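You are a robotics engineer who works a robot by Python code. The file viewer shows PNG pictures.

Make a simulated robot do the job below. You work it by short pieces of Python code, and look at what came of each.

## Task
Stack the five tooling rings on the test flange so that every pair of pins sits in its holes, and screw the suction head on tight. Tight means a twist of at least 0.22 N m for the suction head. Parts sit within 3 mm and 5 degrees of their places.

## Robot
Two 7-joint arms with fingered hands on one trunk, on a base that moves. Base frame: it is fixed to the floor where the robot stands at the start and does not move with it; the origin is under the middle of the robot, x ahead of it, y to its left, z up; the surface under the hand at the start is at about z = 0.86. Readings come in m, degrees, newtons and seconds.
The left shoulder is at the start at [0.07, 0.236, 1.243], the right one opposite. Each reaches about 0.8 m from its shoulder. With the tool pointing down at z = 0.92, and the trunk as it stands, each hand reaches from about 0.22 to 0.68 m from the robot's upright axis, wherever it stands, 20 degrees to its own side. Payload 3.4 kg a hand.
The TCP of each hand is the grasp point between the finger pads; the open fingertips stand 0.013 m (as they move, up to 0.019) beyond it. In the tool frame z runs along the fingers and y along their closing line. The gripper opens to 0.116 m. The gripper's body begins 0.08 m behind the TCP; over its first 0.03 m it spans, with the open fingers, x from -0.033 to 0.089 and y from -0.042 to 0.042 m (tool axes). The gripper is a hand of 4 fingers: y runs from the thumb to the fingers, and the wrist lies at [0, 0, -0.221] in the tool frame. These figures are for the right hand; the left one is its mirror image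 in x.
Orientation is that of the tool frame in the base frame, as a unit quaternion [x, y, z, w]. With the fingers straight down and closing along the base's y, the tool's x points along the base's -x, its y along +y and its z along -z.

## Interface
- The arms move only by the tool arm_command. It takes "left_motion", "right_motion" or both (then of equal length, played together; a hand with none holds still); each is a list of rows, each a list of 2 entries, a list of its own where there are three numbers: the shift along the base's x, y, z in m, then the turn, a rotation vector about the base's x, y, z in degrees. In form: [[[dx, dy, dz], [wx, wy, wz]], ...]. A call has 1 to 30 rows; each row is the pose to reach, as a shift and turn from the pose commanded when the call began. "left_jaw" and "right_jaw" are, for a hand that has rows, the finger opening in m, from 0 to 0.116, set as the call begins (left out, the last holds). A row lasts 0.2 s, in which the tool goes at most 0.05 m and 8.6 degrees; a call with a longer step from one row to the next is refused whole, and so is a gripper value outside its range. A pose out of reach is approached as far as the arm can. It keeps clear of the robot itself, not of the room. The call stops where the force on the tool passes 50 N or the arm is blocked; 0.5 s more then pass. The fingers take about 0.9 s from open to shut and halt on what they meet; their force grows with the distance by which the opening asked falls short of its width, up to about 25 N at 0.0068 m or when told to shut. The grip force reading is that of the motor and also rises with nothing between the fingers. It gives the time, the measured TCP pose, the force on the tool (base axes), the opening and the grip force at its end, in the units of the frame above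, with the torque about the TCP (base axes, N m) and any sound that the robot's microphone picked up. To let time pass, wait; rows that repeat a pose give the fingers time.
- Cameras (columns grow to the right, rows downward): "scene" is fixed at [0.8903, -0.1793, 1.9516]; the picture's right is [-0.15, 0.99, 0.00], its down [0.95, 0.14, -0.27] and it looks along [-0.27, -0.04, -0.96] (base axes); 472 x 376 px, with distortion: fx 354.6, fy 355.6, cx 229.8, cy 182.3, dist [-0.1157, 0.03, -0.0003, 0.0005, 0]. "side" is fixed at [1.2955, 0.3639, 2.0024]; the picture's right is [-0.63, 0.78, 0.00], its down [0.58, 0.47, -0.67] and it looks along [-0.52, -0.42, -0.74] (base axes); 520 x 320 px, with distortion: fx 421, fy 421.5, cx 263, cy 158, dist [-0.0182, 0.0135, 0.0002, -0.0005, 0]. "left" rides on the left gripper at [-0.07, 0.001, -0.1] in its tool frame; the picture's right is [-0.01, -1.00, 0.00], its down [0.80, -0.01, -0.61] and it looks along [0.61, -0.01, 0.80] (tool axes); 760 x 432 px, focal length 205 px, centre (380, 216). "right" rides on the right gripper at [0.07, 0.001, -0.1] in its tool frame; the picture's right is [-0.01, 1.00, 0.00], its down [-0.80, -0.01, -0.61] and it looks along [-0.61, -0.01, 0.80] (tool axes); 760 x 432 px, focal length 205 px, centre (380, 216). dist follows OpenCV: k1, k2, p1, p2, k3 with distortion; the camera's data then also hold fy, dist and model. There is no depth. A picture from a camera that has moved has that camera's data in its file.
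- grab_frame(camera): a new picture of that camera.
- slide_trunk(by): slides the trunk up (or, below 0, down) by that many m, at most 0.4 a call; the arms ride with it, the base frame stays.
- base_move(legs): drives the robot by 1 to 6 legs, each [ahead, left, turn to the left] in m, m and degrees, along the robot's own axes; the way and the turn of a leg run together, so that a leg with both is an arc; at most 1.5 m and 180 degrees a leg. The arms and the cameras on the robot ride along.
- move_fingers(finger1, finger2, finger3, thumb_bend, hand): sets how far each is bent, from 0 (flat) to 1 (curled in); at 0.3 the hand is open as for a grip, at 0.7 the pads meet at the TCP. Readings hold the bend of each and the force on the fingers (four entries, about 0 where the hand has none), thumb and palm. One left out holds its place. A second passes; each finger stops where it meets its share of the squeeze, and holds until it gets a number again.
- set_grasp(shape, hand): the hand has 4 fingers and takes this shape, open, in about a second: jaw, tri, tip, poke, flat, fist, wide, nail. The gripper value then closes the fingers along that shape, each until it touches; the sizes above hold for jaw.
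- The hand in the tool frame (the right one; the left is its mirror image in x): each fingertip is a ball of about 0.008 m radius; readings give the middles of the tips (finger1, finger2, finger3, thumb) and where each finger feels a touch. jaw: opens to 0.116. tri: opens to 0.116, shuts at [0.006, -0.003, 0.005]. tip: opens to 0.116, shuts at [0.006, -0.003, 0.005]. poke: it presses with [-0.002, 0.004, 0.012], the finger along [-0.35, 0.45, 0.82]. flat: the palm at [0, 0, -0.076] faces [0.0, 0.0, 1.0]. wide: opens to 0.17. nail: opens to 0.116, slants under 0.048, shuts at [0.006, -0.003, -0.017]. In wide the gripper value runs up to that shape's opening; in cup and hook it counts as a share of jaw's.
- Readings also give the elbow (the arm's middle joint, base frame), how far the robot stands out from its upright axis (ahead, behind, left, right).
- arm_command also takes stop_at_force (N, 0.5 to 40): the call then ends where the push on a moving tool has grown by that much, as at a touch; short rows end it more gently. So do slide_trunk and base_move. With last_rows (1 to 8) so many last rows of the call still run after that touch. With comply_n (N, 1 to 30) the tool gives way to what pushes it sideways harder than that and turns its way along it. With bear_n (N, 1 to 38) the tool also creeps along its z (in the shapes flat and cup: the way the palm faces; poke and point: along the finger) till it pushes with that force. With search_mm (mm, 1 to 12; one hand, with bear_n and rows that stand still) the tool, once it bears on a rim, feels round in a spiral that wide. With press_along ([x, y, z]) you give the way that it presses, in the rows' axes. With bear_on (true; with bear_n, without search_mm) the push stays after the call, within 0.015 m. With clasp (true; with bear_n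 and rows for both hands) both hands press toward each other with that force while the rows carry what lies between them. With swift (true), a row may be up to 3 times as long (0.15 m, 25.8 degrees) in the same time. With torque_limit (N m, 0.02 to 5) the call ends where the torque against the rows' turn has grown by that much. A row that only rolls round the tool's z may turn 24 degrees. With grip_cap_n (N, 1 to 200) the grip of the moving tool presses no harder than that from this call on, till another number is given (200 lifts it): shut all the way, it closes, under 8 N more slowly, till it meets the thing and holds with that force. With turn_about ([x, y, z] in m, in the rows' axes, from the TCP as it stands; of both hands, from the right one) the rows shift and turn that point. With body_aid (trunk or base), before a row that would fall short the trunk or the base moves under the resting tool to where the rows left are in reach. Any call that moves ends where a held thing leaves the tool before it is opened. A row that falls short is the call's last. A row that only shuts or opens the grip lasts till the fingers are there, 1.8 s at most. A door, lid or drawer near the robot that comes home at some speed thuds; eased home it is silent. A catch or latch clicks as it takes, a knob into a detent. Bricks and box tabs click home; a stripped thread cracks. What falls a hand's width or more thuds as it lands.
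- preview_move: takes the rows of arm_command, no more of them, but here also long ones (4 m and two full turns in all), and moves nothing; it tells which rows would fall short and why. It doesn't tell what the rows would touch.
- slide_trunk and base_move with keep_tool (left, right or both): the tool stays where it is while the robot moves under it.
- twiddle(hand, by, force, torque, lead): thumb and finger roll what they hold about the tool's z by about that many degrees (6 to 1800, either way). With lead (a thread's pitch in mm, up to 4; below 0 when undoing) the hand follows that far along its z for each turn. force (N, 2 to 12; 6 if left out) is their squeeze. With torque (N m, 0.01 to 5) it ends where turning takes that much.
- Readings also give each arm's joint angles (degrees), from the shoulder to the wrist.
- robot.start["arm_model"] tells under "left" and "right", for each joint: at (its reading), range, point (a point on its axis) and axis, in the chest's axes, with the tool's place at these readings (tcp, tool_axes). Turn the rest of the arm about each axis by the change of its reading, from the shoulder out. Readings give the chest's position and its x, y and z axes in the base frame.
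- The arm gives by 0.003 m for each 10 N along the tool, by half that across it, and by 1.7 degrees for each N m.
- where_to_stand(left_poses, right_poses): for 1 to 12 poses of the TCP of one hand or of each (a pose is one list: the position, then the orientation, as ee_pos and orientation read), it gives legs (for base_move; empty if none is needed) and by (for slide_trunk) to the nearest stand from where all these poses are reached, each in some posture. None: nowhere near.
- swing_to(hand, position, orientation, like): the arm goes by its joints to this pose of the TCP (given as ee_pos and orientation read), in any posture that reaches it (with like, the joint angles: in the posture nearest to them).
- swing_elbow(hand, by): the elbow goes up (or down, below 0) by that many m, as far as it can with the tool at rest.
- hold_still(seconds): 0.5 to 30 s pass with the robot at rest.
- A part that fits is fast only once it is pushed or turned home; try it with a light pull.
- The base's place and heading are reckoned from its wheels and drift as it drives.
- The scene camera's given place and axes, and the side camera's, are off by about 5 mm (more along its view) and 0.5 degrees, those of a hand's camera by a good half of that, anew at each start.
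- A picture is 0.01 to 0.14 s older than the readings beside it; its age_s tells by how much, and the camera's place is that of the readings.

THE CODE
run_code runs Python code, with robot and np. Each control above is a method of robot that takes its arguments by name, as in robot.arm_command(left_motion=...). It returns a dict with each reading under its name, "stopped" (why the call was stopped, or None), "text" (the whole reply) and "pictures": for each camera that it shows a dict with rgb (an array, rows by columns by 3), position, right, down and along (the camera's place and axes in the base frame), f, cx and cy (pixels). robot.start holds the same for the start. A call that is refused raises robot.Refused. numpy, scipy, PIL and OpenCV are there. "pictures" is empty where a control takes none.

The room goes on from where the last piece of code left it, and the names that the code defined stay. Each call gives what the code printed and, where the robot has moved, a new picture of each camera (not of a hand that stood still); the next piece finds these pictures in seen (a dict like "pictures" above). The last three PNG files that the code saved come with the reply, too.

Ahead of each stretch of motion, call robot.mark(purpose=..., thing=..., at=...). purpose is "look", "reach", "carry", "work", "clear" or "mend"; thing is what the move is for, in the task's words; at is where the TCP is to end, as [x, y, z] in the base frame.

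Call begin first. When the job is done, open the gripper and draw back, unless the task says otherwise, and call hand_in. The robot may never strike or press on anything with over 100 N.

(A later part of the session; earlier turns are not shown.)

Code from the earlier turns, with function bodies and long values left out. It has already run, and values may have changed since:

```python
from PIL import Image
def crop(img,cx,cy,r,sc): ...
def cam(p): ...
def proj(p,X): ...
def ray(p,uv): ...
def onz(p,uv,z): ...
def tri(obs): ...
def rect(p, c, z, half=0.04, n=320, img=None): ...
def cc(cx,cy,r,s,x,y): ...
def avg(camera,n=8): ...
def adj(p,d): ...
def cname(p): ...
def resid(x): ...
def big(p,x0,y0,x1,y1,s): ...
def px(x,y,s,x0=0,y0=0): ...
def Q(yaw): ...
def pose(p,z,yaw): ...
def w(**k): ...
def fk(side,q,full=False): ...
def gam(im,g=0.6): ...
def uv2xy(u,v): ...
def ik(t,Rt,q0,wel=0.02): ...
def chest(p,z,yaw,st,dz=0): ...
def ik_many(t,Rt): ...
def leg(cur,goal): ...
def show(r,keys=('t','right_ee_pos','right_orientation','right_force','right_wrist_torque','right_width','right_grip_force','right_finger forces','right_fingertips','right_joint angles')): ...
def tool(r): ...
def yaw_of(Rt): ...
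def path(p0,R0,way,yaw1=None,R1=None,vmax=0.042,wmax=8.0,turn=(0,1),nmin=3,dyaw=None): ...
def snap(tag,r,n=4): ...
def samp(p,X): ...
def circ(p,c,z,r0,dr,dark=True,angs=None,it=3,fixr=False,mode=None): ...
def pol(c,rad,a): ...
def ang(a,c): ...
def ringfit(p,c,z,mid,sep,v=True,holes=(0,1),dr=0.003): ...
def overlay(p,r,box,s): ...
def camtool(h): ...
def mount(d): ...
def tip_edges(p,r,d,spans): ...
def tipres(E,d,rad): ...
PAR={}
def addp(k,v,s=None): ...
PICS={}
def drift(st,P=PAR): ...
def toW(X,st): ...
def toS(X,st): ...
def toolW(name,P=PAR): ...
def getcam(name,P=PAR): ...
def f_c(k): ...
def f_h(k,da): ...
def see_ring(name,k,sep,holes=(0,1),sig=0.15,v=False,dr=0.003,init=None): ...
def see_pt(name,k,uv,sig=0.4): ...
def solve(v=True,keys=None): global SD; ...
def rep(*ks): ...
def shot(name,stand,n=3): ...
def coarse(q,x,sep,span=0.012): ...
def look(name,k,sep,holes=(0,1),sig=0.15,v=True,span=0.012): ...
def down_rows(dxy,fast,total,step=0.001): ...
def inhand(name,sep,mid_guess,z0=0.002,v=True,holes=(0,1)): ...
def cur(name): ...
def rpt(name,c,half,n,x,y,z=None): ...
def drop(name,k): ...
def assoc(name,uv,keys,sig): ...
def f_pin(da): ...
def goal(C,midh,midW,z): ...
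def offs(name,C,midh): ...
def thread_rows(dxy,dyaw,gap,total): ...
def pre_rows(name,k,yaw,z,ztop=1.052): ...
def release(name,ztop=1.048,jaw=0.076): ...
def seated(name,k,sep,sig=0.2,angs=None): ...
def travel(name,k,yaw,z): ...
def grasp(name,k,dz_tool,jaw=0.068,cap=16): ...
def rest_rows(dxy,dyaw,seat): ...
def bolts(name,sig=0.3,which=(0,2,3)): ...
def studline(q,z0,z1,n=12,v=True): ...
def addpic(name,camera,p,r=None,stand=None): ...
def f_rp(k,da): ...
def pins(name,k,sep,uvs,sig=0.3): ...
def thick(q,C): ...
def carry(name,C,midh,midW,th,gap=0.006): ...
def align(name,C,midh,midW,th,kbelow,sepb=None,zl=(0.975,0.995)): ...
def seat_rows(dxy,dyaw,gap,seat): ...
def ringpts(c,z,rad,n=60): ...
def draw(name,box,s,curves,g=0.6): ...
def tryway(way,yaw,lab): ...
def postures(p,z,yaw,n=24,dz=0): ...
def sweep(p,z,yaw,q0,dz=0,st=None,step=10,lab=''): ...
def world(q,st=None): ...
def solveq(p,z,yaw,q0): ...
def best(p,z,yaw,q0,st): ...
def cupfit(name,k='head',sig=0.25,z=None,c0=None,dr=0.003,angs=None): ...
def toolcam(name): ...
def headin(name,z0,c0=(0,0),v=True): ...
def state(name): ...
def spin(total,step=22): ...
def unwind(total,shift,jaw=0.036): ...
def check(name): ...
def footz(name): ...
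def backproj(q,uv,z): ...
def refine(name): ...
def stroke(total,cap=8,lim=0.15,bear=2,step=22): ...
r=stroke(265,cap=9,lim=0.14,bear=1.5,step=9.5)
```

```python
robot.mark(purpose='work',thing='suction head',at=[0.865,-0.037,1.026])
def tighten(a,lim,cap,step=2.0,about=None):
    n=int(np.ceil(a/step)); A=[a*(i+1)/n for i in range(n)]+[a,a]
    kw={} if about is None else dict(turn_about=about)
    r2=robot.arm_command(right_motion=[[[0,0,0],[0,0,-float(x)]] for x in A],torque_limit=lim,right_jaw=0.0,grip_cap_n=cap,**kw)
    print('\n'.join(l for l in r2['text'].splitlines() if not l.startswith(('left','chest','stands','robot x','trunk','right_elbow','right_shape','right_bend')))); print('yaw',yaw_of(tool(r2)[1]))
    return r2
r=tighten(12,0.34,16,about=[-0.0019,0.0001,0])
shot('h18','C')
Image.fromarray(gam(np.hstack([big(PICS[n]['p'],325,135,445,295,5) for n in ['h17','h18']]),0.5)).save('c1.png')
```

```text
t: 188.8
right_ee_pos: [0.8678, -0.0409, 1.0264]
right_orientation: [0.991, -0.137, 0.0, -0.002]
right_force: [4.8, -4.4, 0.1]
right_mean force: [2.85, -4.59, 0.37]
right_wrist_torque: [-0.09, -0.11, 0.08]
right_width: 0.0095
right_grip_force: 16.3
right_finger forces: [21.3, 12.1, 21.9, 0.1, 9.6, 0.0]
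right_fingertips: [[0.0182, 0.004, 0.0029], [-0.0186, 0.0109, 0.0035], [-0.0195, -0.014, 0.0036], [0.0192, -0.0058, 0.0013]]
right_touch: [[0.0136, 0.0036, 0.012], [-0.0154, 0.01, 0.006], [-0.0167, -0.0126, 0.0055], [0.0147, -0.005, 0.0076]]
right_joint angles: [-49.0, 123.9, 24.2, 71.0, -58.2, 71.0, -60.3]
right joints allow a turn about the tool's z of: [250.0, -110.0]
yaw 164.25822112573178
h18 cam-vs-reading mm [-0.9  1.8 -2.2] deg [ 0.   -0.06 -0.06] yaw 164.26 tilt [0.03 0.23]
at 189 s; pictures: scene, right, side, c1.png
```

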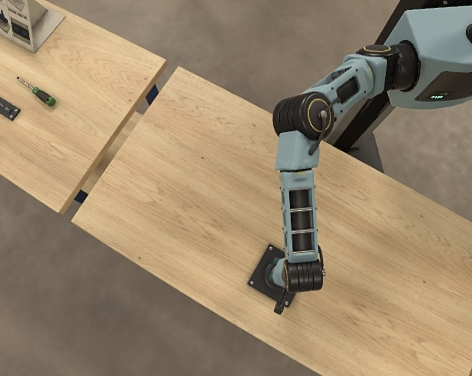

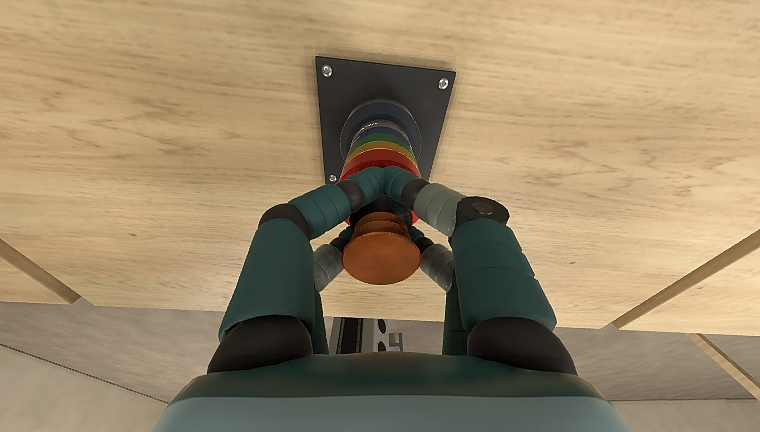

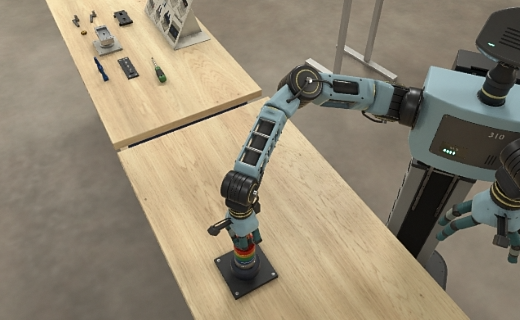

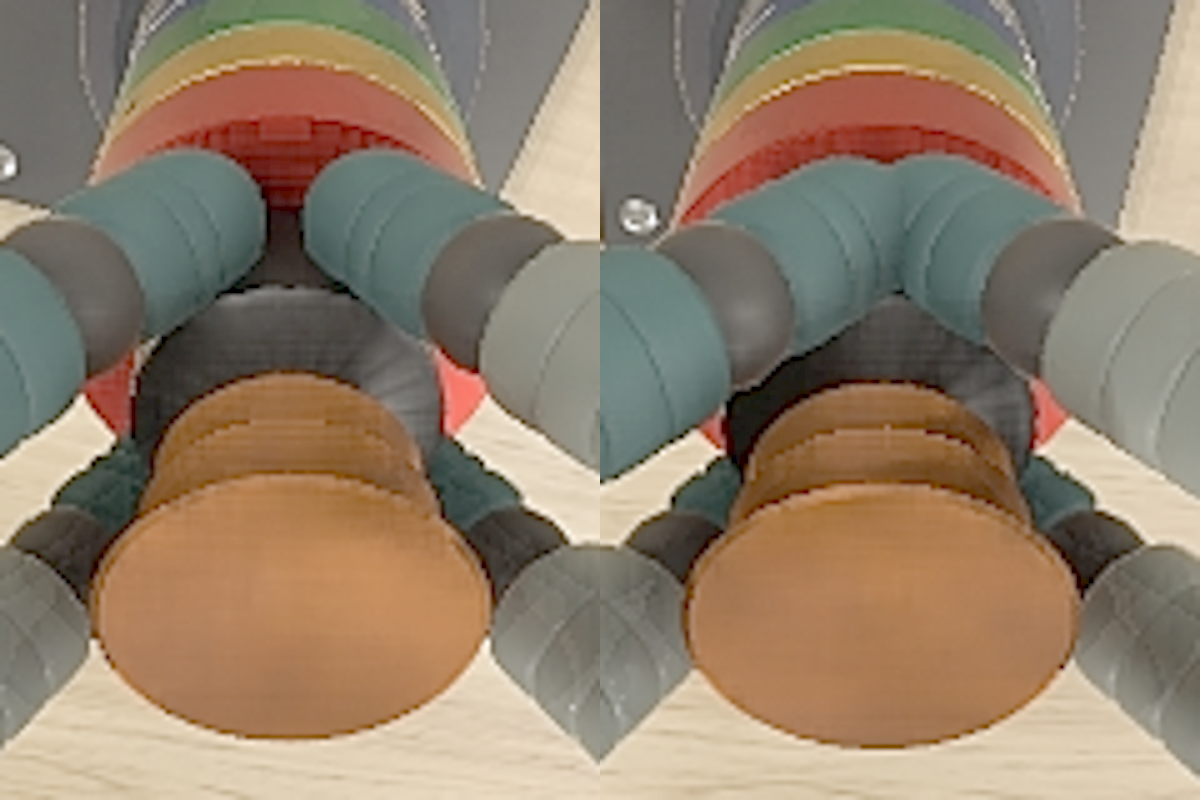

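```python
bolts('h18',which=range(4)); solve(v=False)
t,Rt=toolW('h18'); s=Rt.T@(PAR['stud']-t); print('stud in tool',(s*1000).round(1),t)
tgt=PAR['stud']-Rt@np.array([0.019,0,0]); d=(tgt-t)@drift('C')[0]; d[2]=1.0272-t[2]; d[:2]+=0.00015*np.array([2.85,-4.59]); print(d)
robot.mark(purpose='work',thing='suction head',at=[float(a) for a in toS(np.r_[tgt[:2],1.027],'C')])
rows=[[[0,0,0],[0,0,0]]]+[[[float(d[0]*a),float(d[1]*a),float(d[2]*min(1,3*a))],[0,0,0]] for a in(0.25,0.7,1.0)]
r=robot.arm_command(right_motion=rows,right_jaw=0.052); show(r)
shot('h19','C'); bolts('h19',which=range(4)); solve(v=False)
t,Rt=toolW('h19'); s=Rt.T@(PAR['stud']-t); print('stud in tool',(s*1000).round(1),t)
refine('h19')
Image.fromarray(gam(big(PICS['h19']['p'],300,90,470,290,5),0.5)).save('c1.png')
```

```text
bolt1 [1.4 1. ] 4.7 | bolt2 [1.5 1. ] 4.8 | bolt3 [1.  1.1] 4.7 | 
stud in tool [-1.8 -1.5  1.2] [ 0.86475852 -0.04093934  1.02415773]
[-0.01913793  0.00643204  0.00304227]
stopped: None
  t 191.1
  right_ee_pos [0.8471, -0.0316, 1.0302]
  right_orientation [0.991, -0.137, 0.0, -0.003]
  right_force [-0.6, -0.4, -0.3]
  right_wrist_torque [0.02, -0.01, 0.0]
  right_width 0.0519
  right_grip_force 0.2
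  right_finger forces [0.1, 0.0, 0.0, 0.0, 0.0, 0.0]
  right_fingertips [[0.019, 0.0346, 0.004], [-0.0185, 0.0339, 0.0044], [-0.0182, -0.0343, 0.005], [0.0197, -0.0344, 0.0045]]
  right_joint angles [-43.1, 121.2, 21.4, 78.5, -61.4, 70.8, -56.2]
h19 cam-vs-reading mm [-1.3  1.4 -1.8] deg [-0.15 -0.11 -0.01] yaw 164.26 tilt [0.05 0.34]
bolt1 [-0.4  1.6] 4.6 | bolt2 [-0.9  1.1] 4.1 | bolt3 [-0.7  1.2] 4.7 | 
stud in tool [19.3  1.5  5.4] [ 0.84527804 -0.03217166  1.02845869]
h19 nb 4 cam shift [-0.3 -0.3 -0.4] top by axis 1.0595 size 1.0602 top xy by size [ 0.5 -0.2] foot 1.0 TCP z 1.0280
at 191 s; pictures: scene, right, side, c1.png
```

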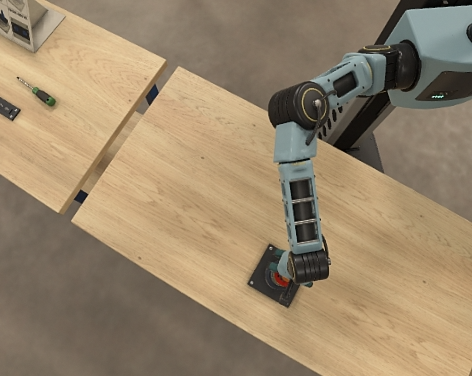

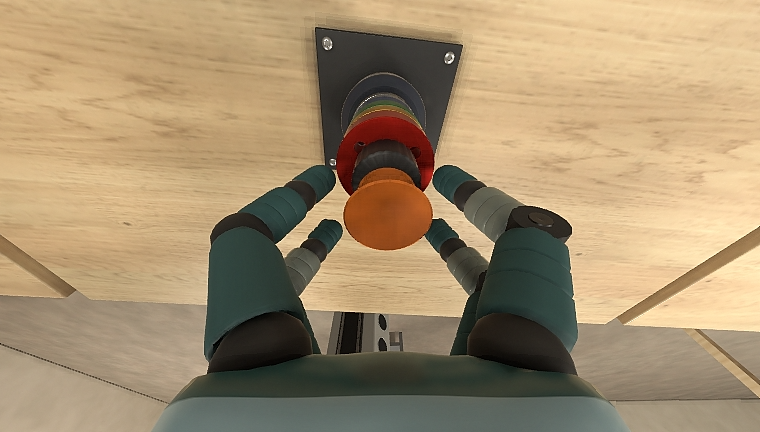

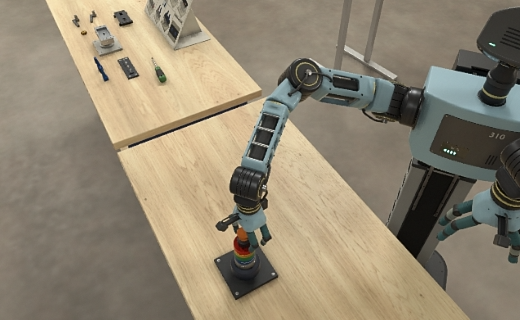

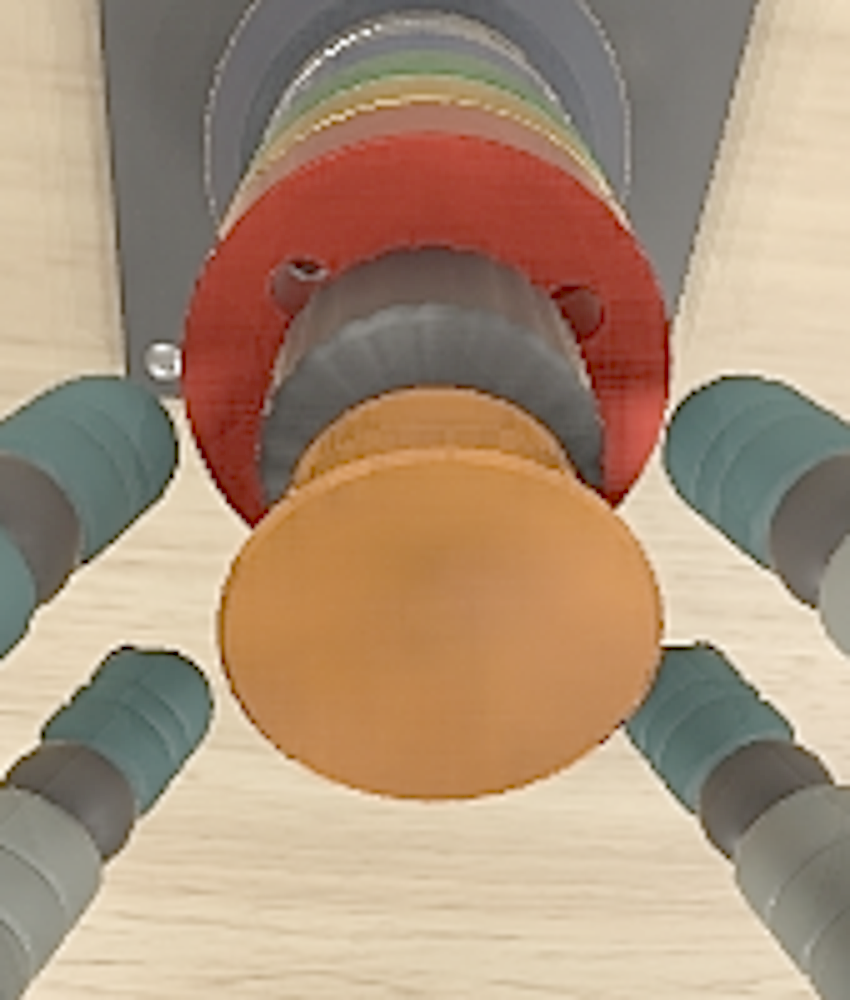

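```python
d=(Rt@np.array([0.0003,0.0013,0.0015]))@drift('C')[0]
r=robot.arm_command(right_motion=[[[float(a) for a in d],[0,0,0]]]*4,right_jaw=0.0,grip_cap_n=18); show(r); print(r.get('right_touch'))
shot('h20','C'); bolts('h20',which=range(4)); solve(v=False)
t,Rt=toolW('h20'); s=Rt.T@(PAR['stud']-t); print('stud in tool',(s*1000).round(1),t)
Image.fromarray(gam(big(PICS['h20']['p'],300,90,470,290,5),0.5)).save('c1.png')
```

```text
stopped: None
  t 192.5
  right_ee_pos [0.8472, -0.0324, 1.027]
  right_orientation [0.991, -0.137, -0.001, -0.003]
  right_force [-0.2, 0.9, -0.7]
  right_wrist_torque [0.01, -0.03, 0.03]
  right_width 0.0273
  right_grip_force 0.1
  right_finger forces [0.1, 0.1, 0.0, 0.1, 0.8, 0.0]
  right_fingertips [[0.0189, 0.0262, 0.0053], [-0.019, 0.0159, 0.0055], [-0.0192, -0.018, 0.005], [0.0195, -0.0254, 0.0047]]
  right_joint angles [-43.2, 121.0, 21.3, 78.4, -61.4, 70.7, -56.5]
[None, None, None, [0.0199, -0.0183, 0.0045]]
h20 cam-vs-reading mm [-0.2  0.5  0.5] deg [-0.2   0.08  0.04] yaw 164.26 tilt [-0.07  0.36]
bolt0 [ 0.4 -2.1] 4.3 | bolt2 [0.6 0.1] 4.1 | bolt3 [0.7 0.2] 4.7 | 
stud in tool [19.1  1.   4.5] [ 0.84546544 -0.03278833  1.02761981]
at 193 s; pictures: scene, right, side, c1.png
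```

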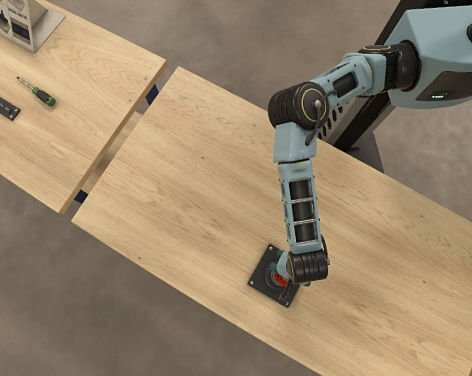

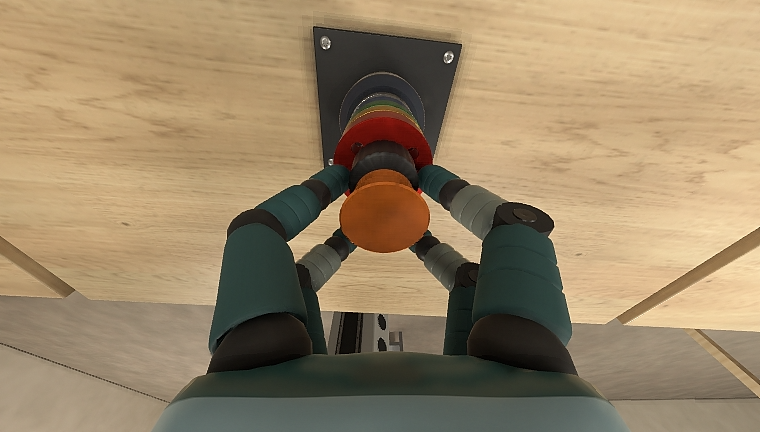

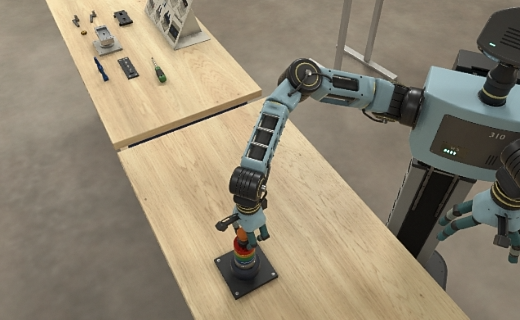

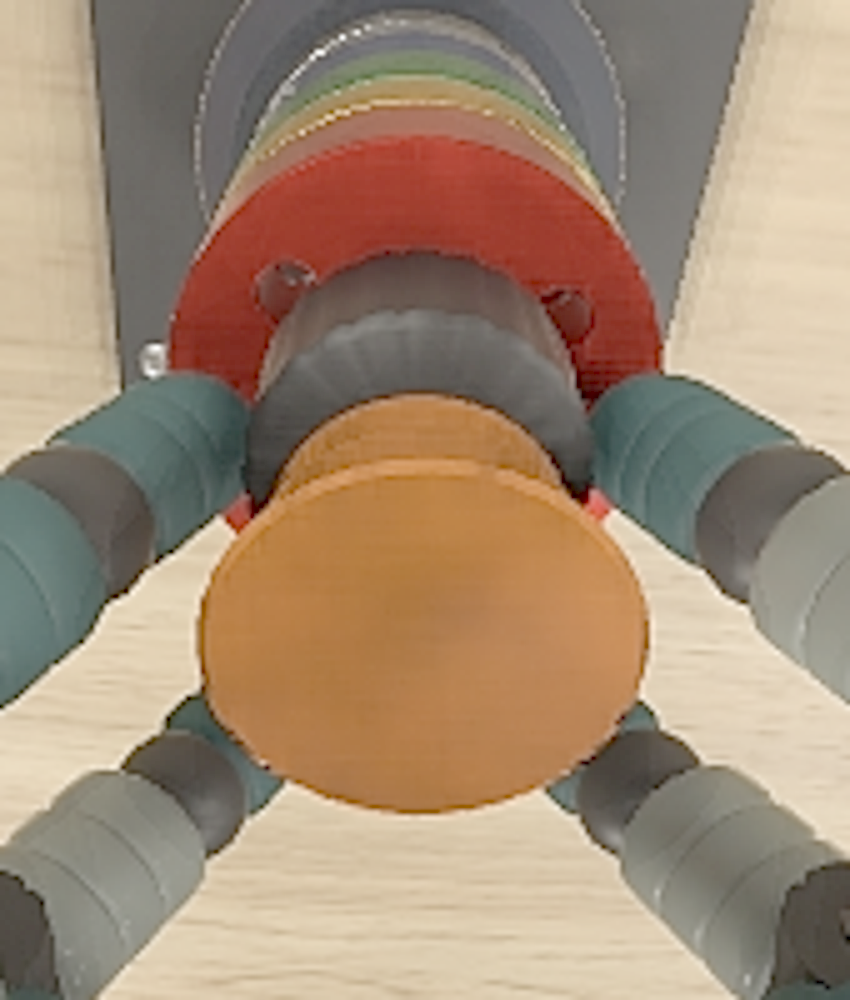

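```python
r=robot.arm_command(right_motion=[[[0,0,0],[0,0,0]]],right_jaw=0.0,grip_cap_n=18); show(r,('right_force','right_wrist_torque','right_grip_force','right_finger forces','right_fingertips','right_touch'))
ff=r['right_finger forces']; assert ff[0]>8 and ff[4]>8
ab=[float(a) for a in tool(r)[1].apply([0.019,0.0004,0])]
r=tighten(12,0.32,18,step=1.5,about=ab)
def axis_torque(r,ab):
    F=np.array(r.get('right_mean force',r['right_force'])); return r['right_wrist_torque'][2]-np.cross(ab,F)[2]
print('torque about the stud',axis_torque(r,tool(r)[1].apply([0.019,0.0004,0])))
shot('h21','C')
Image.fromarray(gam(np.hstack([big(PICS[n]['p'],325,105,445,265,5) for n in ['h20','h21']]),0.5)).save('c1.png')
```

```text
stopped: None
  right_force [0.3, 0.8, 0.6]
  right_wrist_torque [0.0, 0.03, 0.05]
  right_grip_force 12.7
  right_finger forces [0.2, 0.0, 0.1, 0.0, 1.1, 0.1]
  right_fingertips [[0.0191, 0.026, 0.0045], [-0.0185, 0.0063, 0.0053], [-0.0188, -0.0084, 0.0052], [0.0195, -0.0254, 0.0047]]
  right_touch [None, None, None, [0.0193, -0.0181, 0.005]]
Traceback (most recent call last):
  File "code82", line 3, in <module>
    ff=r['right_finger forces']; assert ff[0]>8 and ff[4]>8
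                                        ^^^^^^^^^^^^^^^^^^^
AssertionError
at 193 s; pictures: scene, right, side
```

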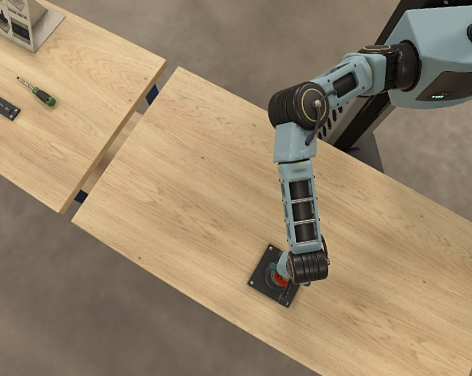

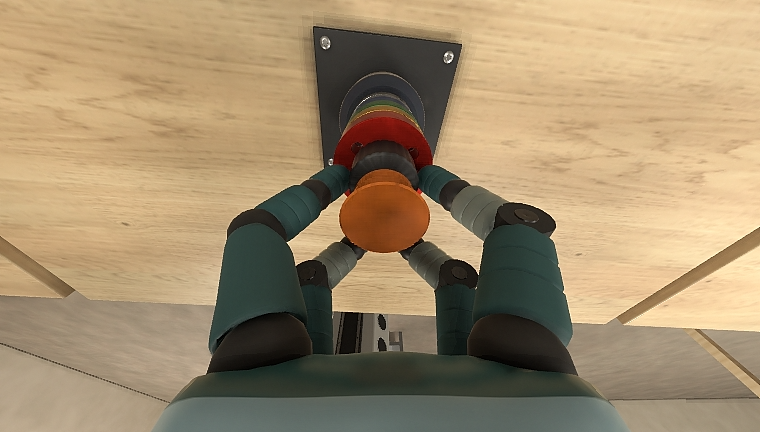

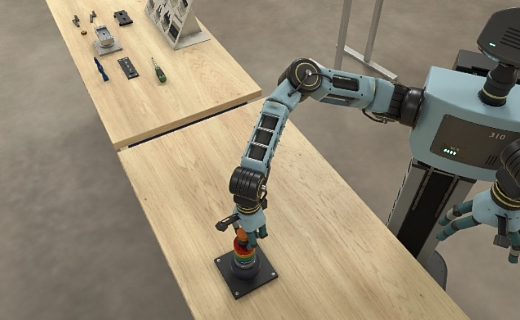

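```python
r=robot.hold_still(seconds=0.6); show(r,('t','right_force','right_wrist_torque','right_grip_force','right_finger forces','right_fingertips','right_touch','right_bend'))
```

```text
stopped: None
  t 194.0
  right_force [0.8, 1.4, 0.1]
  right_wrist_torque [-0.02, 0.06, 0.1]
  right_grip_force 18.3
  right_finger forces [16.4, 0.1, 0.1, 0.0, 18.3, 0.0]
  right_fingertips [[0.019, 0.0228, 0.0038], [-0.0194, 0.0043, 0.0045], [-0.0181, -0.0064, 0.0042], [0.0187, -0.0226, 0.0041]]
  right_touch [[0.0185, 0.0184, 0.0044], None, None, [0.0195, -0.0182, 0.0044]]
  right_bend [0.6, 0.72, 0.71, 0.59]
at 194 s; pictures: scene, side
```

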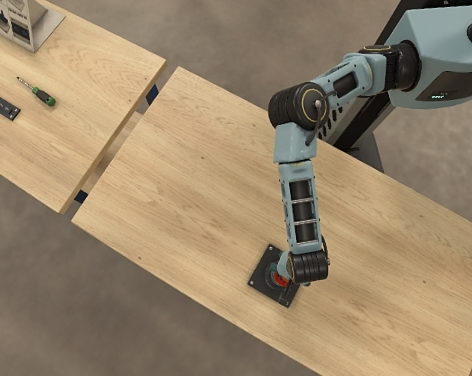

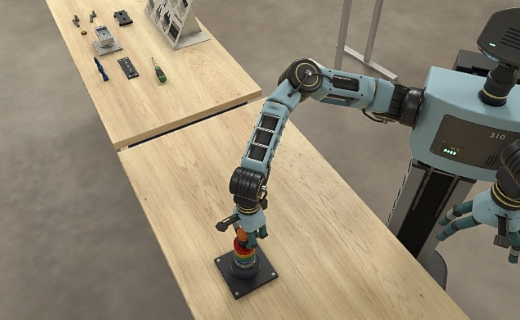

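```python
def axis_torque(r):
    a=tool(r)[1].apply([0.019,0.0,0]); F=np.array(r.get('right_mean force',r['right_force'])); return r['right_wrist_torque'][2]-np.cross(a,F)[2]
ab=[float(a) for a in tool(r)[1].apply([0.019,0.0,0])]
r=tighten(10,0.30,18,step=1.25,about=ab)
print('torque about the stud',axis_torque(r))
shot('h21','C')
Image.fromarray(gam(np.hstack([big(PICS[n]['p'],325,105,445,265,5) for n in ['h20','h21']]),0.5)).save('c1.png')
```

```text
t: 196.2
right_ee_pos: [0.8487, -0.0288, 1.0272]
right_orientation: [0.975, -0.223, 0.0, -0.004]
right_force: [1.3, 2.7, -0.5]
right_mean force: [0.66, 1.87, 0.27]
right_wrist_torque: [0.0, 0.05, 0.13]
right_width: 0.0203
right_grip_force: 18.1
right_finger forces: [15.4, 0.0, 0.1, 0.0, 17.9, 0.0]
right_fingertips: [[0.019, 0.0228, 0.0038], [-0.0194, 0.0043, 0.0045], [-0.0181, -0.0064, 0.0042], [0.0187, -0.0226, 0.0041]]
right_touch: [[0.0187, 0.0177, 0.0036], -, -, [0.0172, -0.0184, 0.0037]]
right_joint angles: [-43.0, 122.0, 20.3, 78.4, -60.1, 69.8, -46.7]
right joints allow a turn about the tool's z of: [230.0, -130.0]
yaw 154.23443940707332
torque about the stud 0.09255143360956446
h21 cam-vs-reading mm [ 0.5 -0.1 -1.1] deg [-0.09  0.02  0.19] yaw 154.23 tilt [0.1  0.45]
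at 196 s; pictures: scene, right, side, c1.png
```

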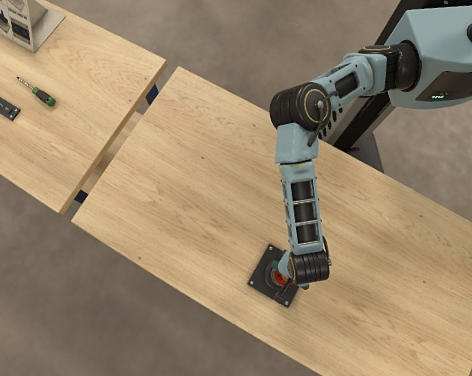

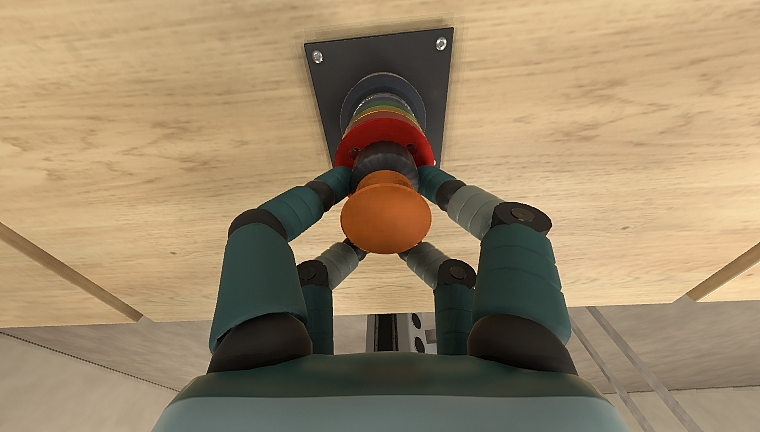

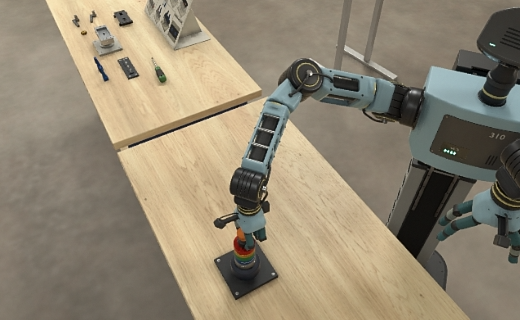

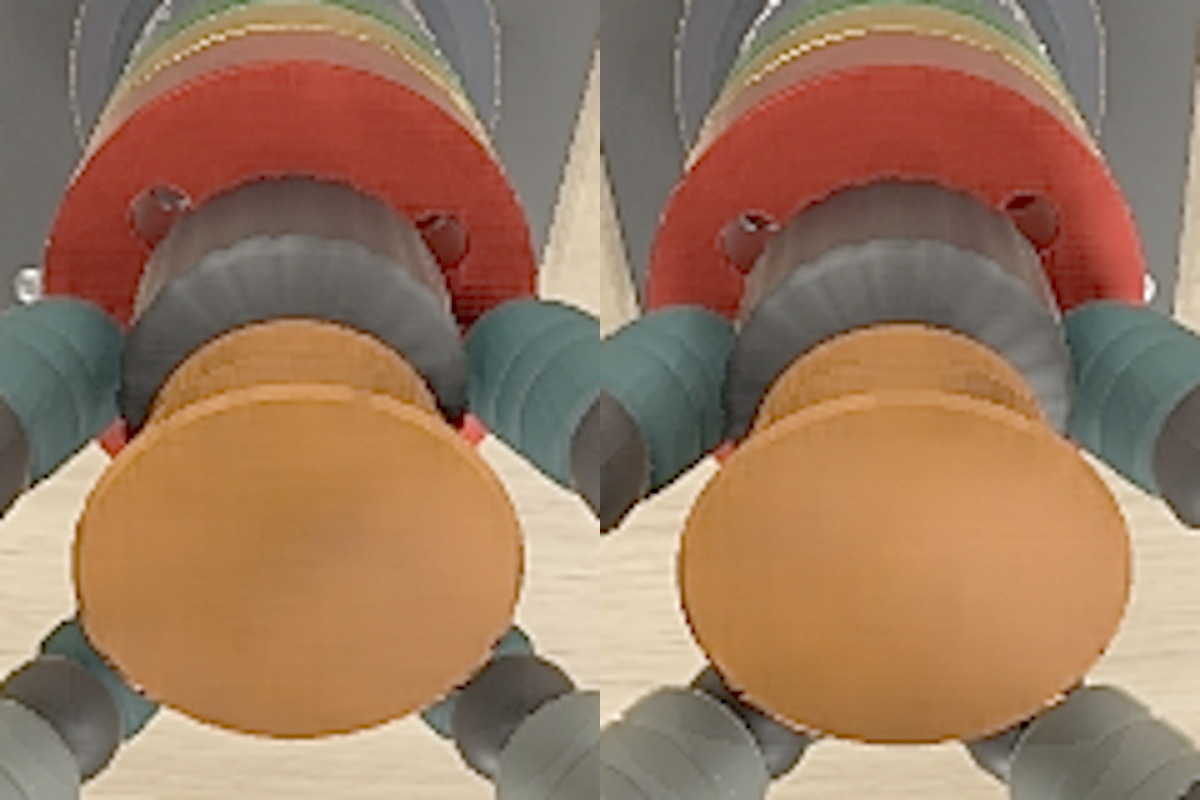

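```python
ab=[float(a) for a in tool(r)[1].apply([0.019,0.0002,0])]
r=tighten(40,0.22,18,step=2.0,about=ab)
print('torque about the stud',axis_torque(r))
shot('h22','C')
Image.fromarray(gam(np.hstack([big(PICS[n]['p'],325,105,445,265,5) for n in ['h21','h22']]),0.5)).save('c1.png')
```

```text
t: 201.2
right_ee_pos: [0.8572, -0.0215, 1.0265]
right_orientation: [0.842, -0.539, -0.002, -0.002]
right_force: [0.2, -1.7, 0.7]
right_mean force: [0.22, -1.47, 0.22]
right_wrist_torque: [0.04, -0.01, 0.27]
right_width: 0.0191
right_grip_force: 17.7
right_finger forces: [16.7, 0.0, 0.0, 0.0, 16.2, 0.1]
right_fingertips: [[0.019, 0.0228, 0.0038], [-0.0194, 0.0043, 0.0045], [-0.0181, -0.0064, 0.0042], [0.0187, -0.0226, 0.0041]]
right_touch: [[0.0189, 0.0181, 0.0037], -, -, [0.0165, -0.0166, 0.0043]]
right_joint angles: [-44.2, 127.7, 16.6, 75.9, -53.3, 67.2, -9.3]
right joints allow a turn about the tool's z of: [190.0, -170.0]
yaw 114.75012081015532
torque about the stud 0.2778970645617328
h22 cam-vs-reading mm [0.6 0.6 0.1] deg [-0.04  0.06  0.11] yaw 114.75 tilt [-0.07  0.32]
at 201 s; pictures: scene, right, side, c1.png
```

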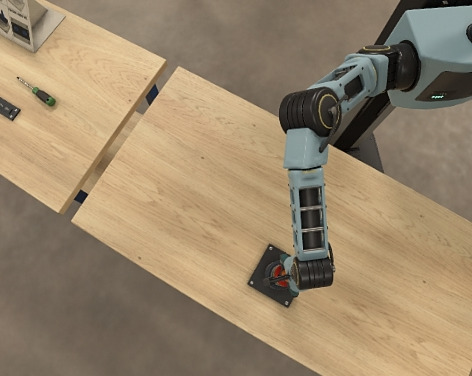

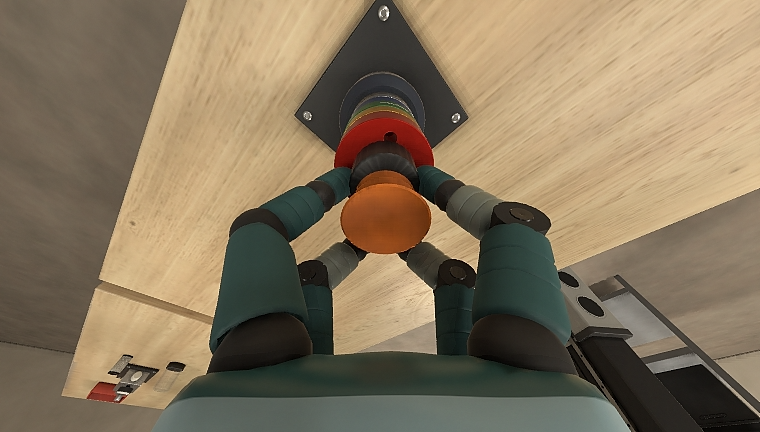

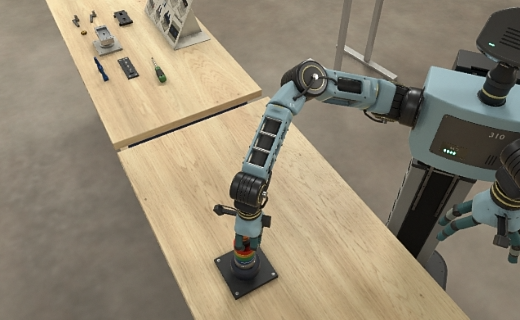

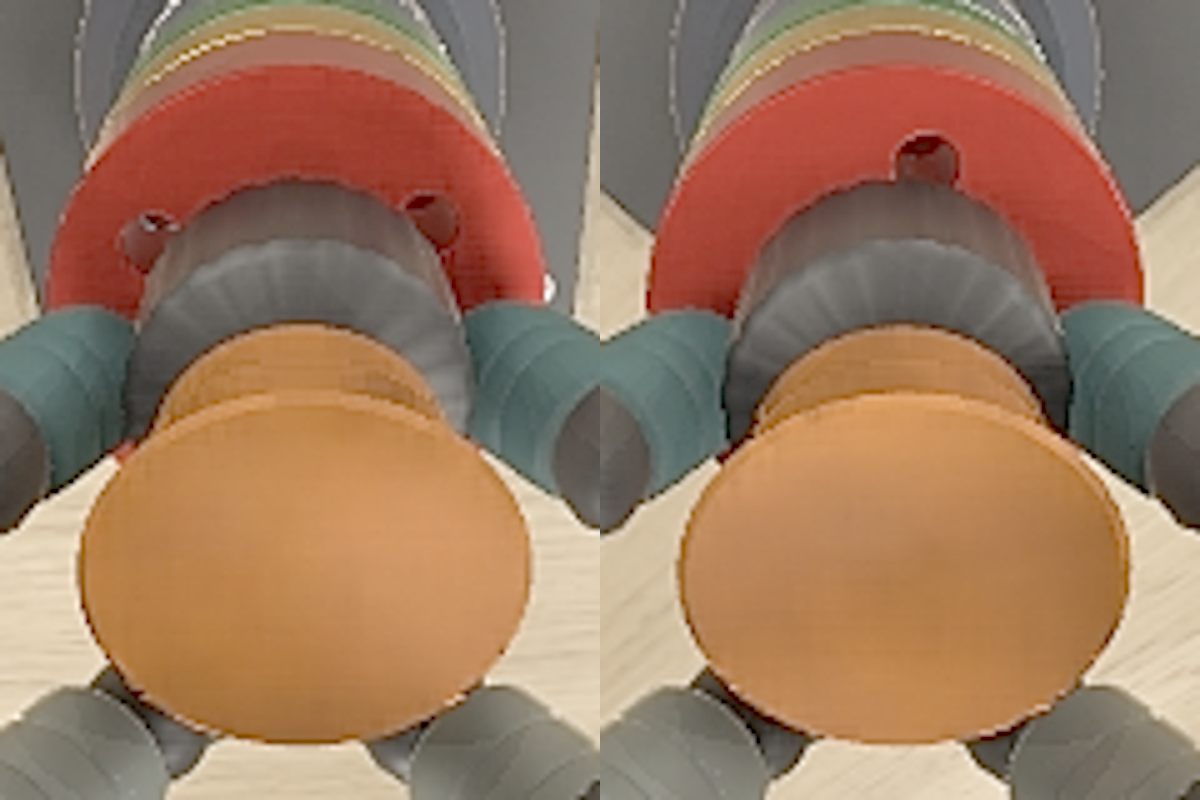

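```python
ab=[float(a) for a in tool(r)[1].apply([0.019,0.0,0])]
r=tighten(14,0.14,19,step=2.0,about=ab)
print('torque about the stud',axis_torque(r))
shot('h23','C')
Image.fromarray(gam(np.hstack([big(PICS[n]['p'],325,105,445,265,5) for n in ['h22','h23']]),0.5)).save('c1.png')
```

```text
t: 204.6
right_ee_pos: [0.8616, -0.0202, 1.0281]
right_orientation: [0.77, -0.638, -0.003, -0.003]
right_force: [-2.7, 0.6, 0.1]
right_mean force: [-1.49, -0.02, 0.1]
right_wrist_torque: [0.08, -0.02, 0.31]
right_width: 0.0191
right_grip_force: 19.2
right_finger forces: [19.0, 0.0, 0.1, 0.0, 16.3, 0.0]
right_fingertips: [[0.0185, 0.022, 0.0037], [-0.0194, 0.0043, 0.0045], [-0.0181, -0.0064, 0.0042], [0.0187, -0.0226, 0.0041]]
right_touch: [[0.02, 0.0176, 0.0031], -, -, [0.0181, -0.0163, 0.0046]]
right_joint angles: [-45.1, 129.7, 15.3, 74.0, -50.3, 66.6, 3.3]
right joints allow a turn about the tool's z of: [180.0, -180.0]
yaw 100.71184178832996
torque about the stud 0.33788631658003004
h23 cam-vs-reading mm [ 0.6  0.  -2. ] deg [-0.02  0.11 -0.04] yaw 100.71 tilt [-0.05  0.48]
at 205 s; pictures: scene, right, side, c1.png
```

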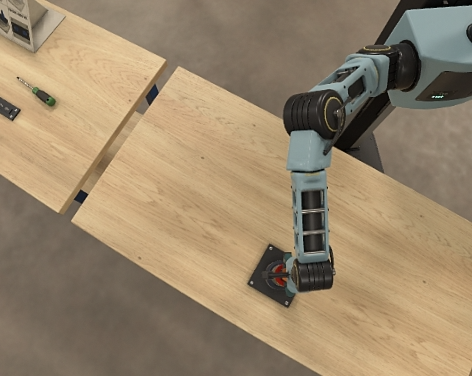

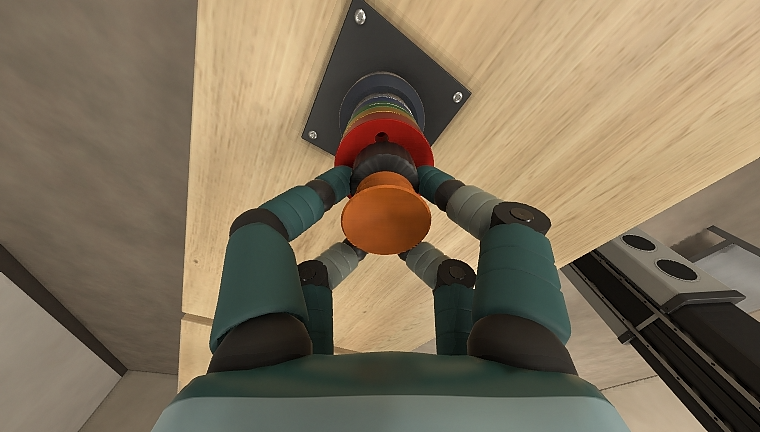

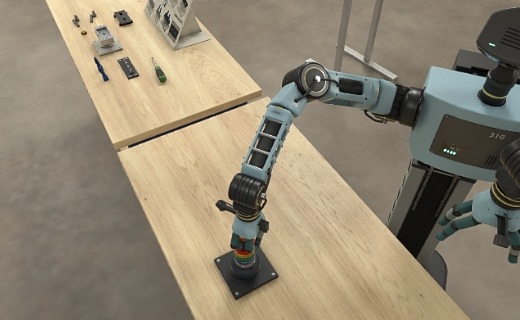

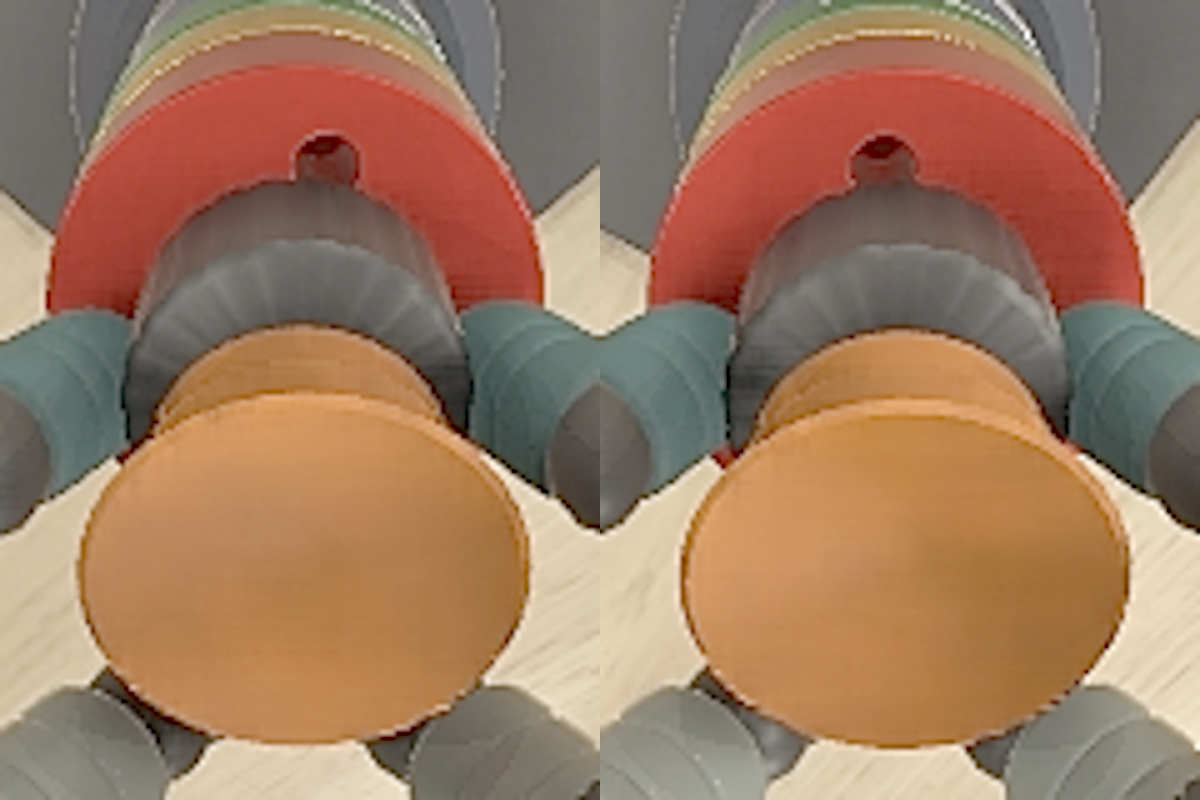

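```python
p0,R0=cur('h23'); g=np.array([0.72,-0.07,1.13])
rw=[[[0,0,0],[0,0,0]]]+path(p0,R0,[p0+[0,0,0.055],[0.82,-0.035,1.115],g],vmax=0.038)
pv=robot.preview_move(right_motion=rw)['text']; print(pv); assert pv.startswith('every row')
robot.mark(purpose='clear',thing='suction head',at=[float(a) for a in g])
r=robot.arm_command(right_motion=rw,right_jaw=0.10); print('\n'.join(l for l in r['text'].splitlines() if not l.startswith('left')))
shot('end','C'); addpic('Lend','left',avg('left',6),None,'C')
Image.fromarray(gam(big(PICS['Lend']['p'],590,40,760,135,8),0.7)).save('c1.png')
u=proj(getcam('end'),[*PAR['stud'][:2],0.98]); print(u)
x0=int(np.clip(u[0]-80,0,600)); y0=int(np.clip(u[1]-70,0,290))
Image.fromarray(gam(big(PICS['end']['p'],x0,y0,x0+160,y0+140,6),0.7)).save('c2.png')
Image.fromarray(np.hstack([big(avg('side',6),210,215,285,300,8),big(avg('scene',6),243,232,318,317,8)])).save('c3.png')
```

```text
every row is in reach
right fingertips at the last pose, as now bent (base frame): [[0.702, -0.092, 1.127], [0.713, -0.051, 1.128], [0.723, -0.05, 1.128], [0.745, -0.083, 1.128]]
t: 208.8
right_ee_pos: [0.7203, -0.0693, 1.1323]
right_orientation: [0.767, -0.642, 0.002, -0.001]
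right_force: [0.0, -0.6, 0.0]
right_wrist_torque: [-0.03, -0.01, 0.01]
right_width: 0.1003
right_grip_force: 0.0
right_shape: tip
right_bend: [0.36, 0.35, 0.36, 0.35]
right_finger forces: [0.1, 0.1, 0.0, 0.0, 0.0, 0.0]
right_fingertips: [[0.0188, 0.0579, 0.0043], [-0.0186, 0.0575, 0.004], [-0.0199, -0.0585, 0.0044], [0.0184, -0.0587, 0.0053]]
right_joint angles: [20.8, 121.2, -22.9, 107.3, -62.2, 82.3, 10.6]
right_elbow: [0.4247, -0.1537, 1.379]
right joints allow a turn about the tool's z of: [180.0, -190.0]
trunk travel left (down, up): [-0.753, 0.187]
robot x, y, heading: [0.2407, 0.2907, 16.9]
stands out: [0.57, 0.263, 0.292, 0.581]
chest position: [0.2417, 0.2893, 1.248]
chest axes: [[0.9558, 0.2941, -0.0023], [-0.2941, 0.9558, 0.0017], [0.0027, -0.001, 1.0]]
end cam-vs-reading mm [-0.6 -1.3 -0.4] deg [-0.12  0.09  0.02] yaw 100.14 tilt [ 0.25 -0.06]
[256.50251597 142.10667418]
at 209 s; pictures: scene, right, side, c1.png, c2.png, c3.png
```

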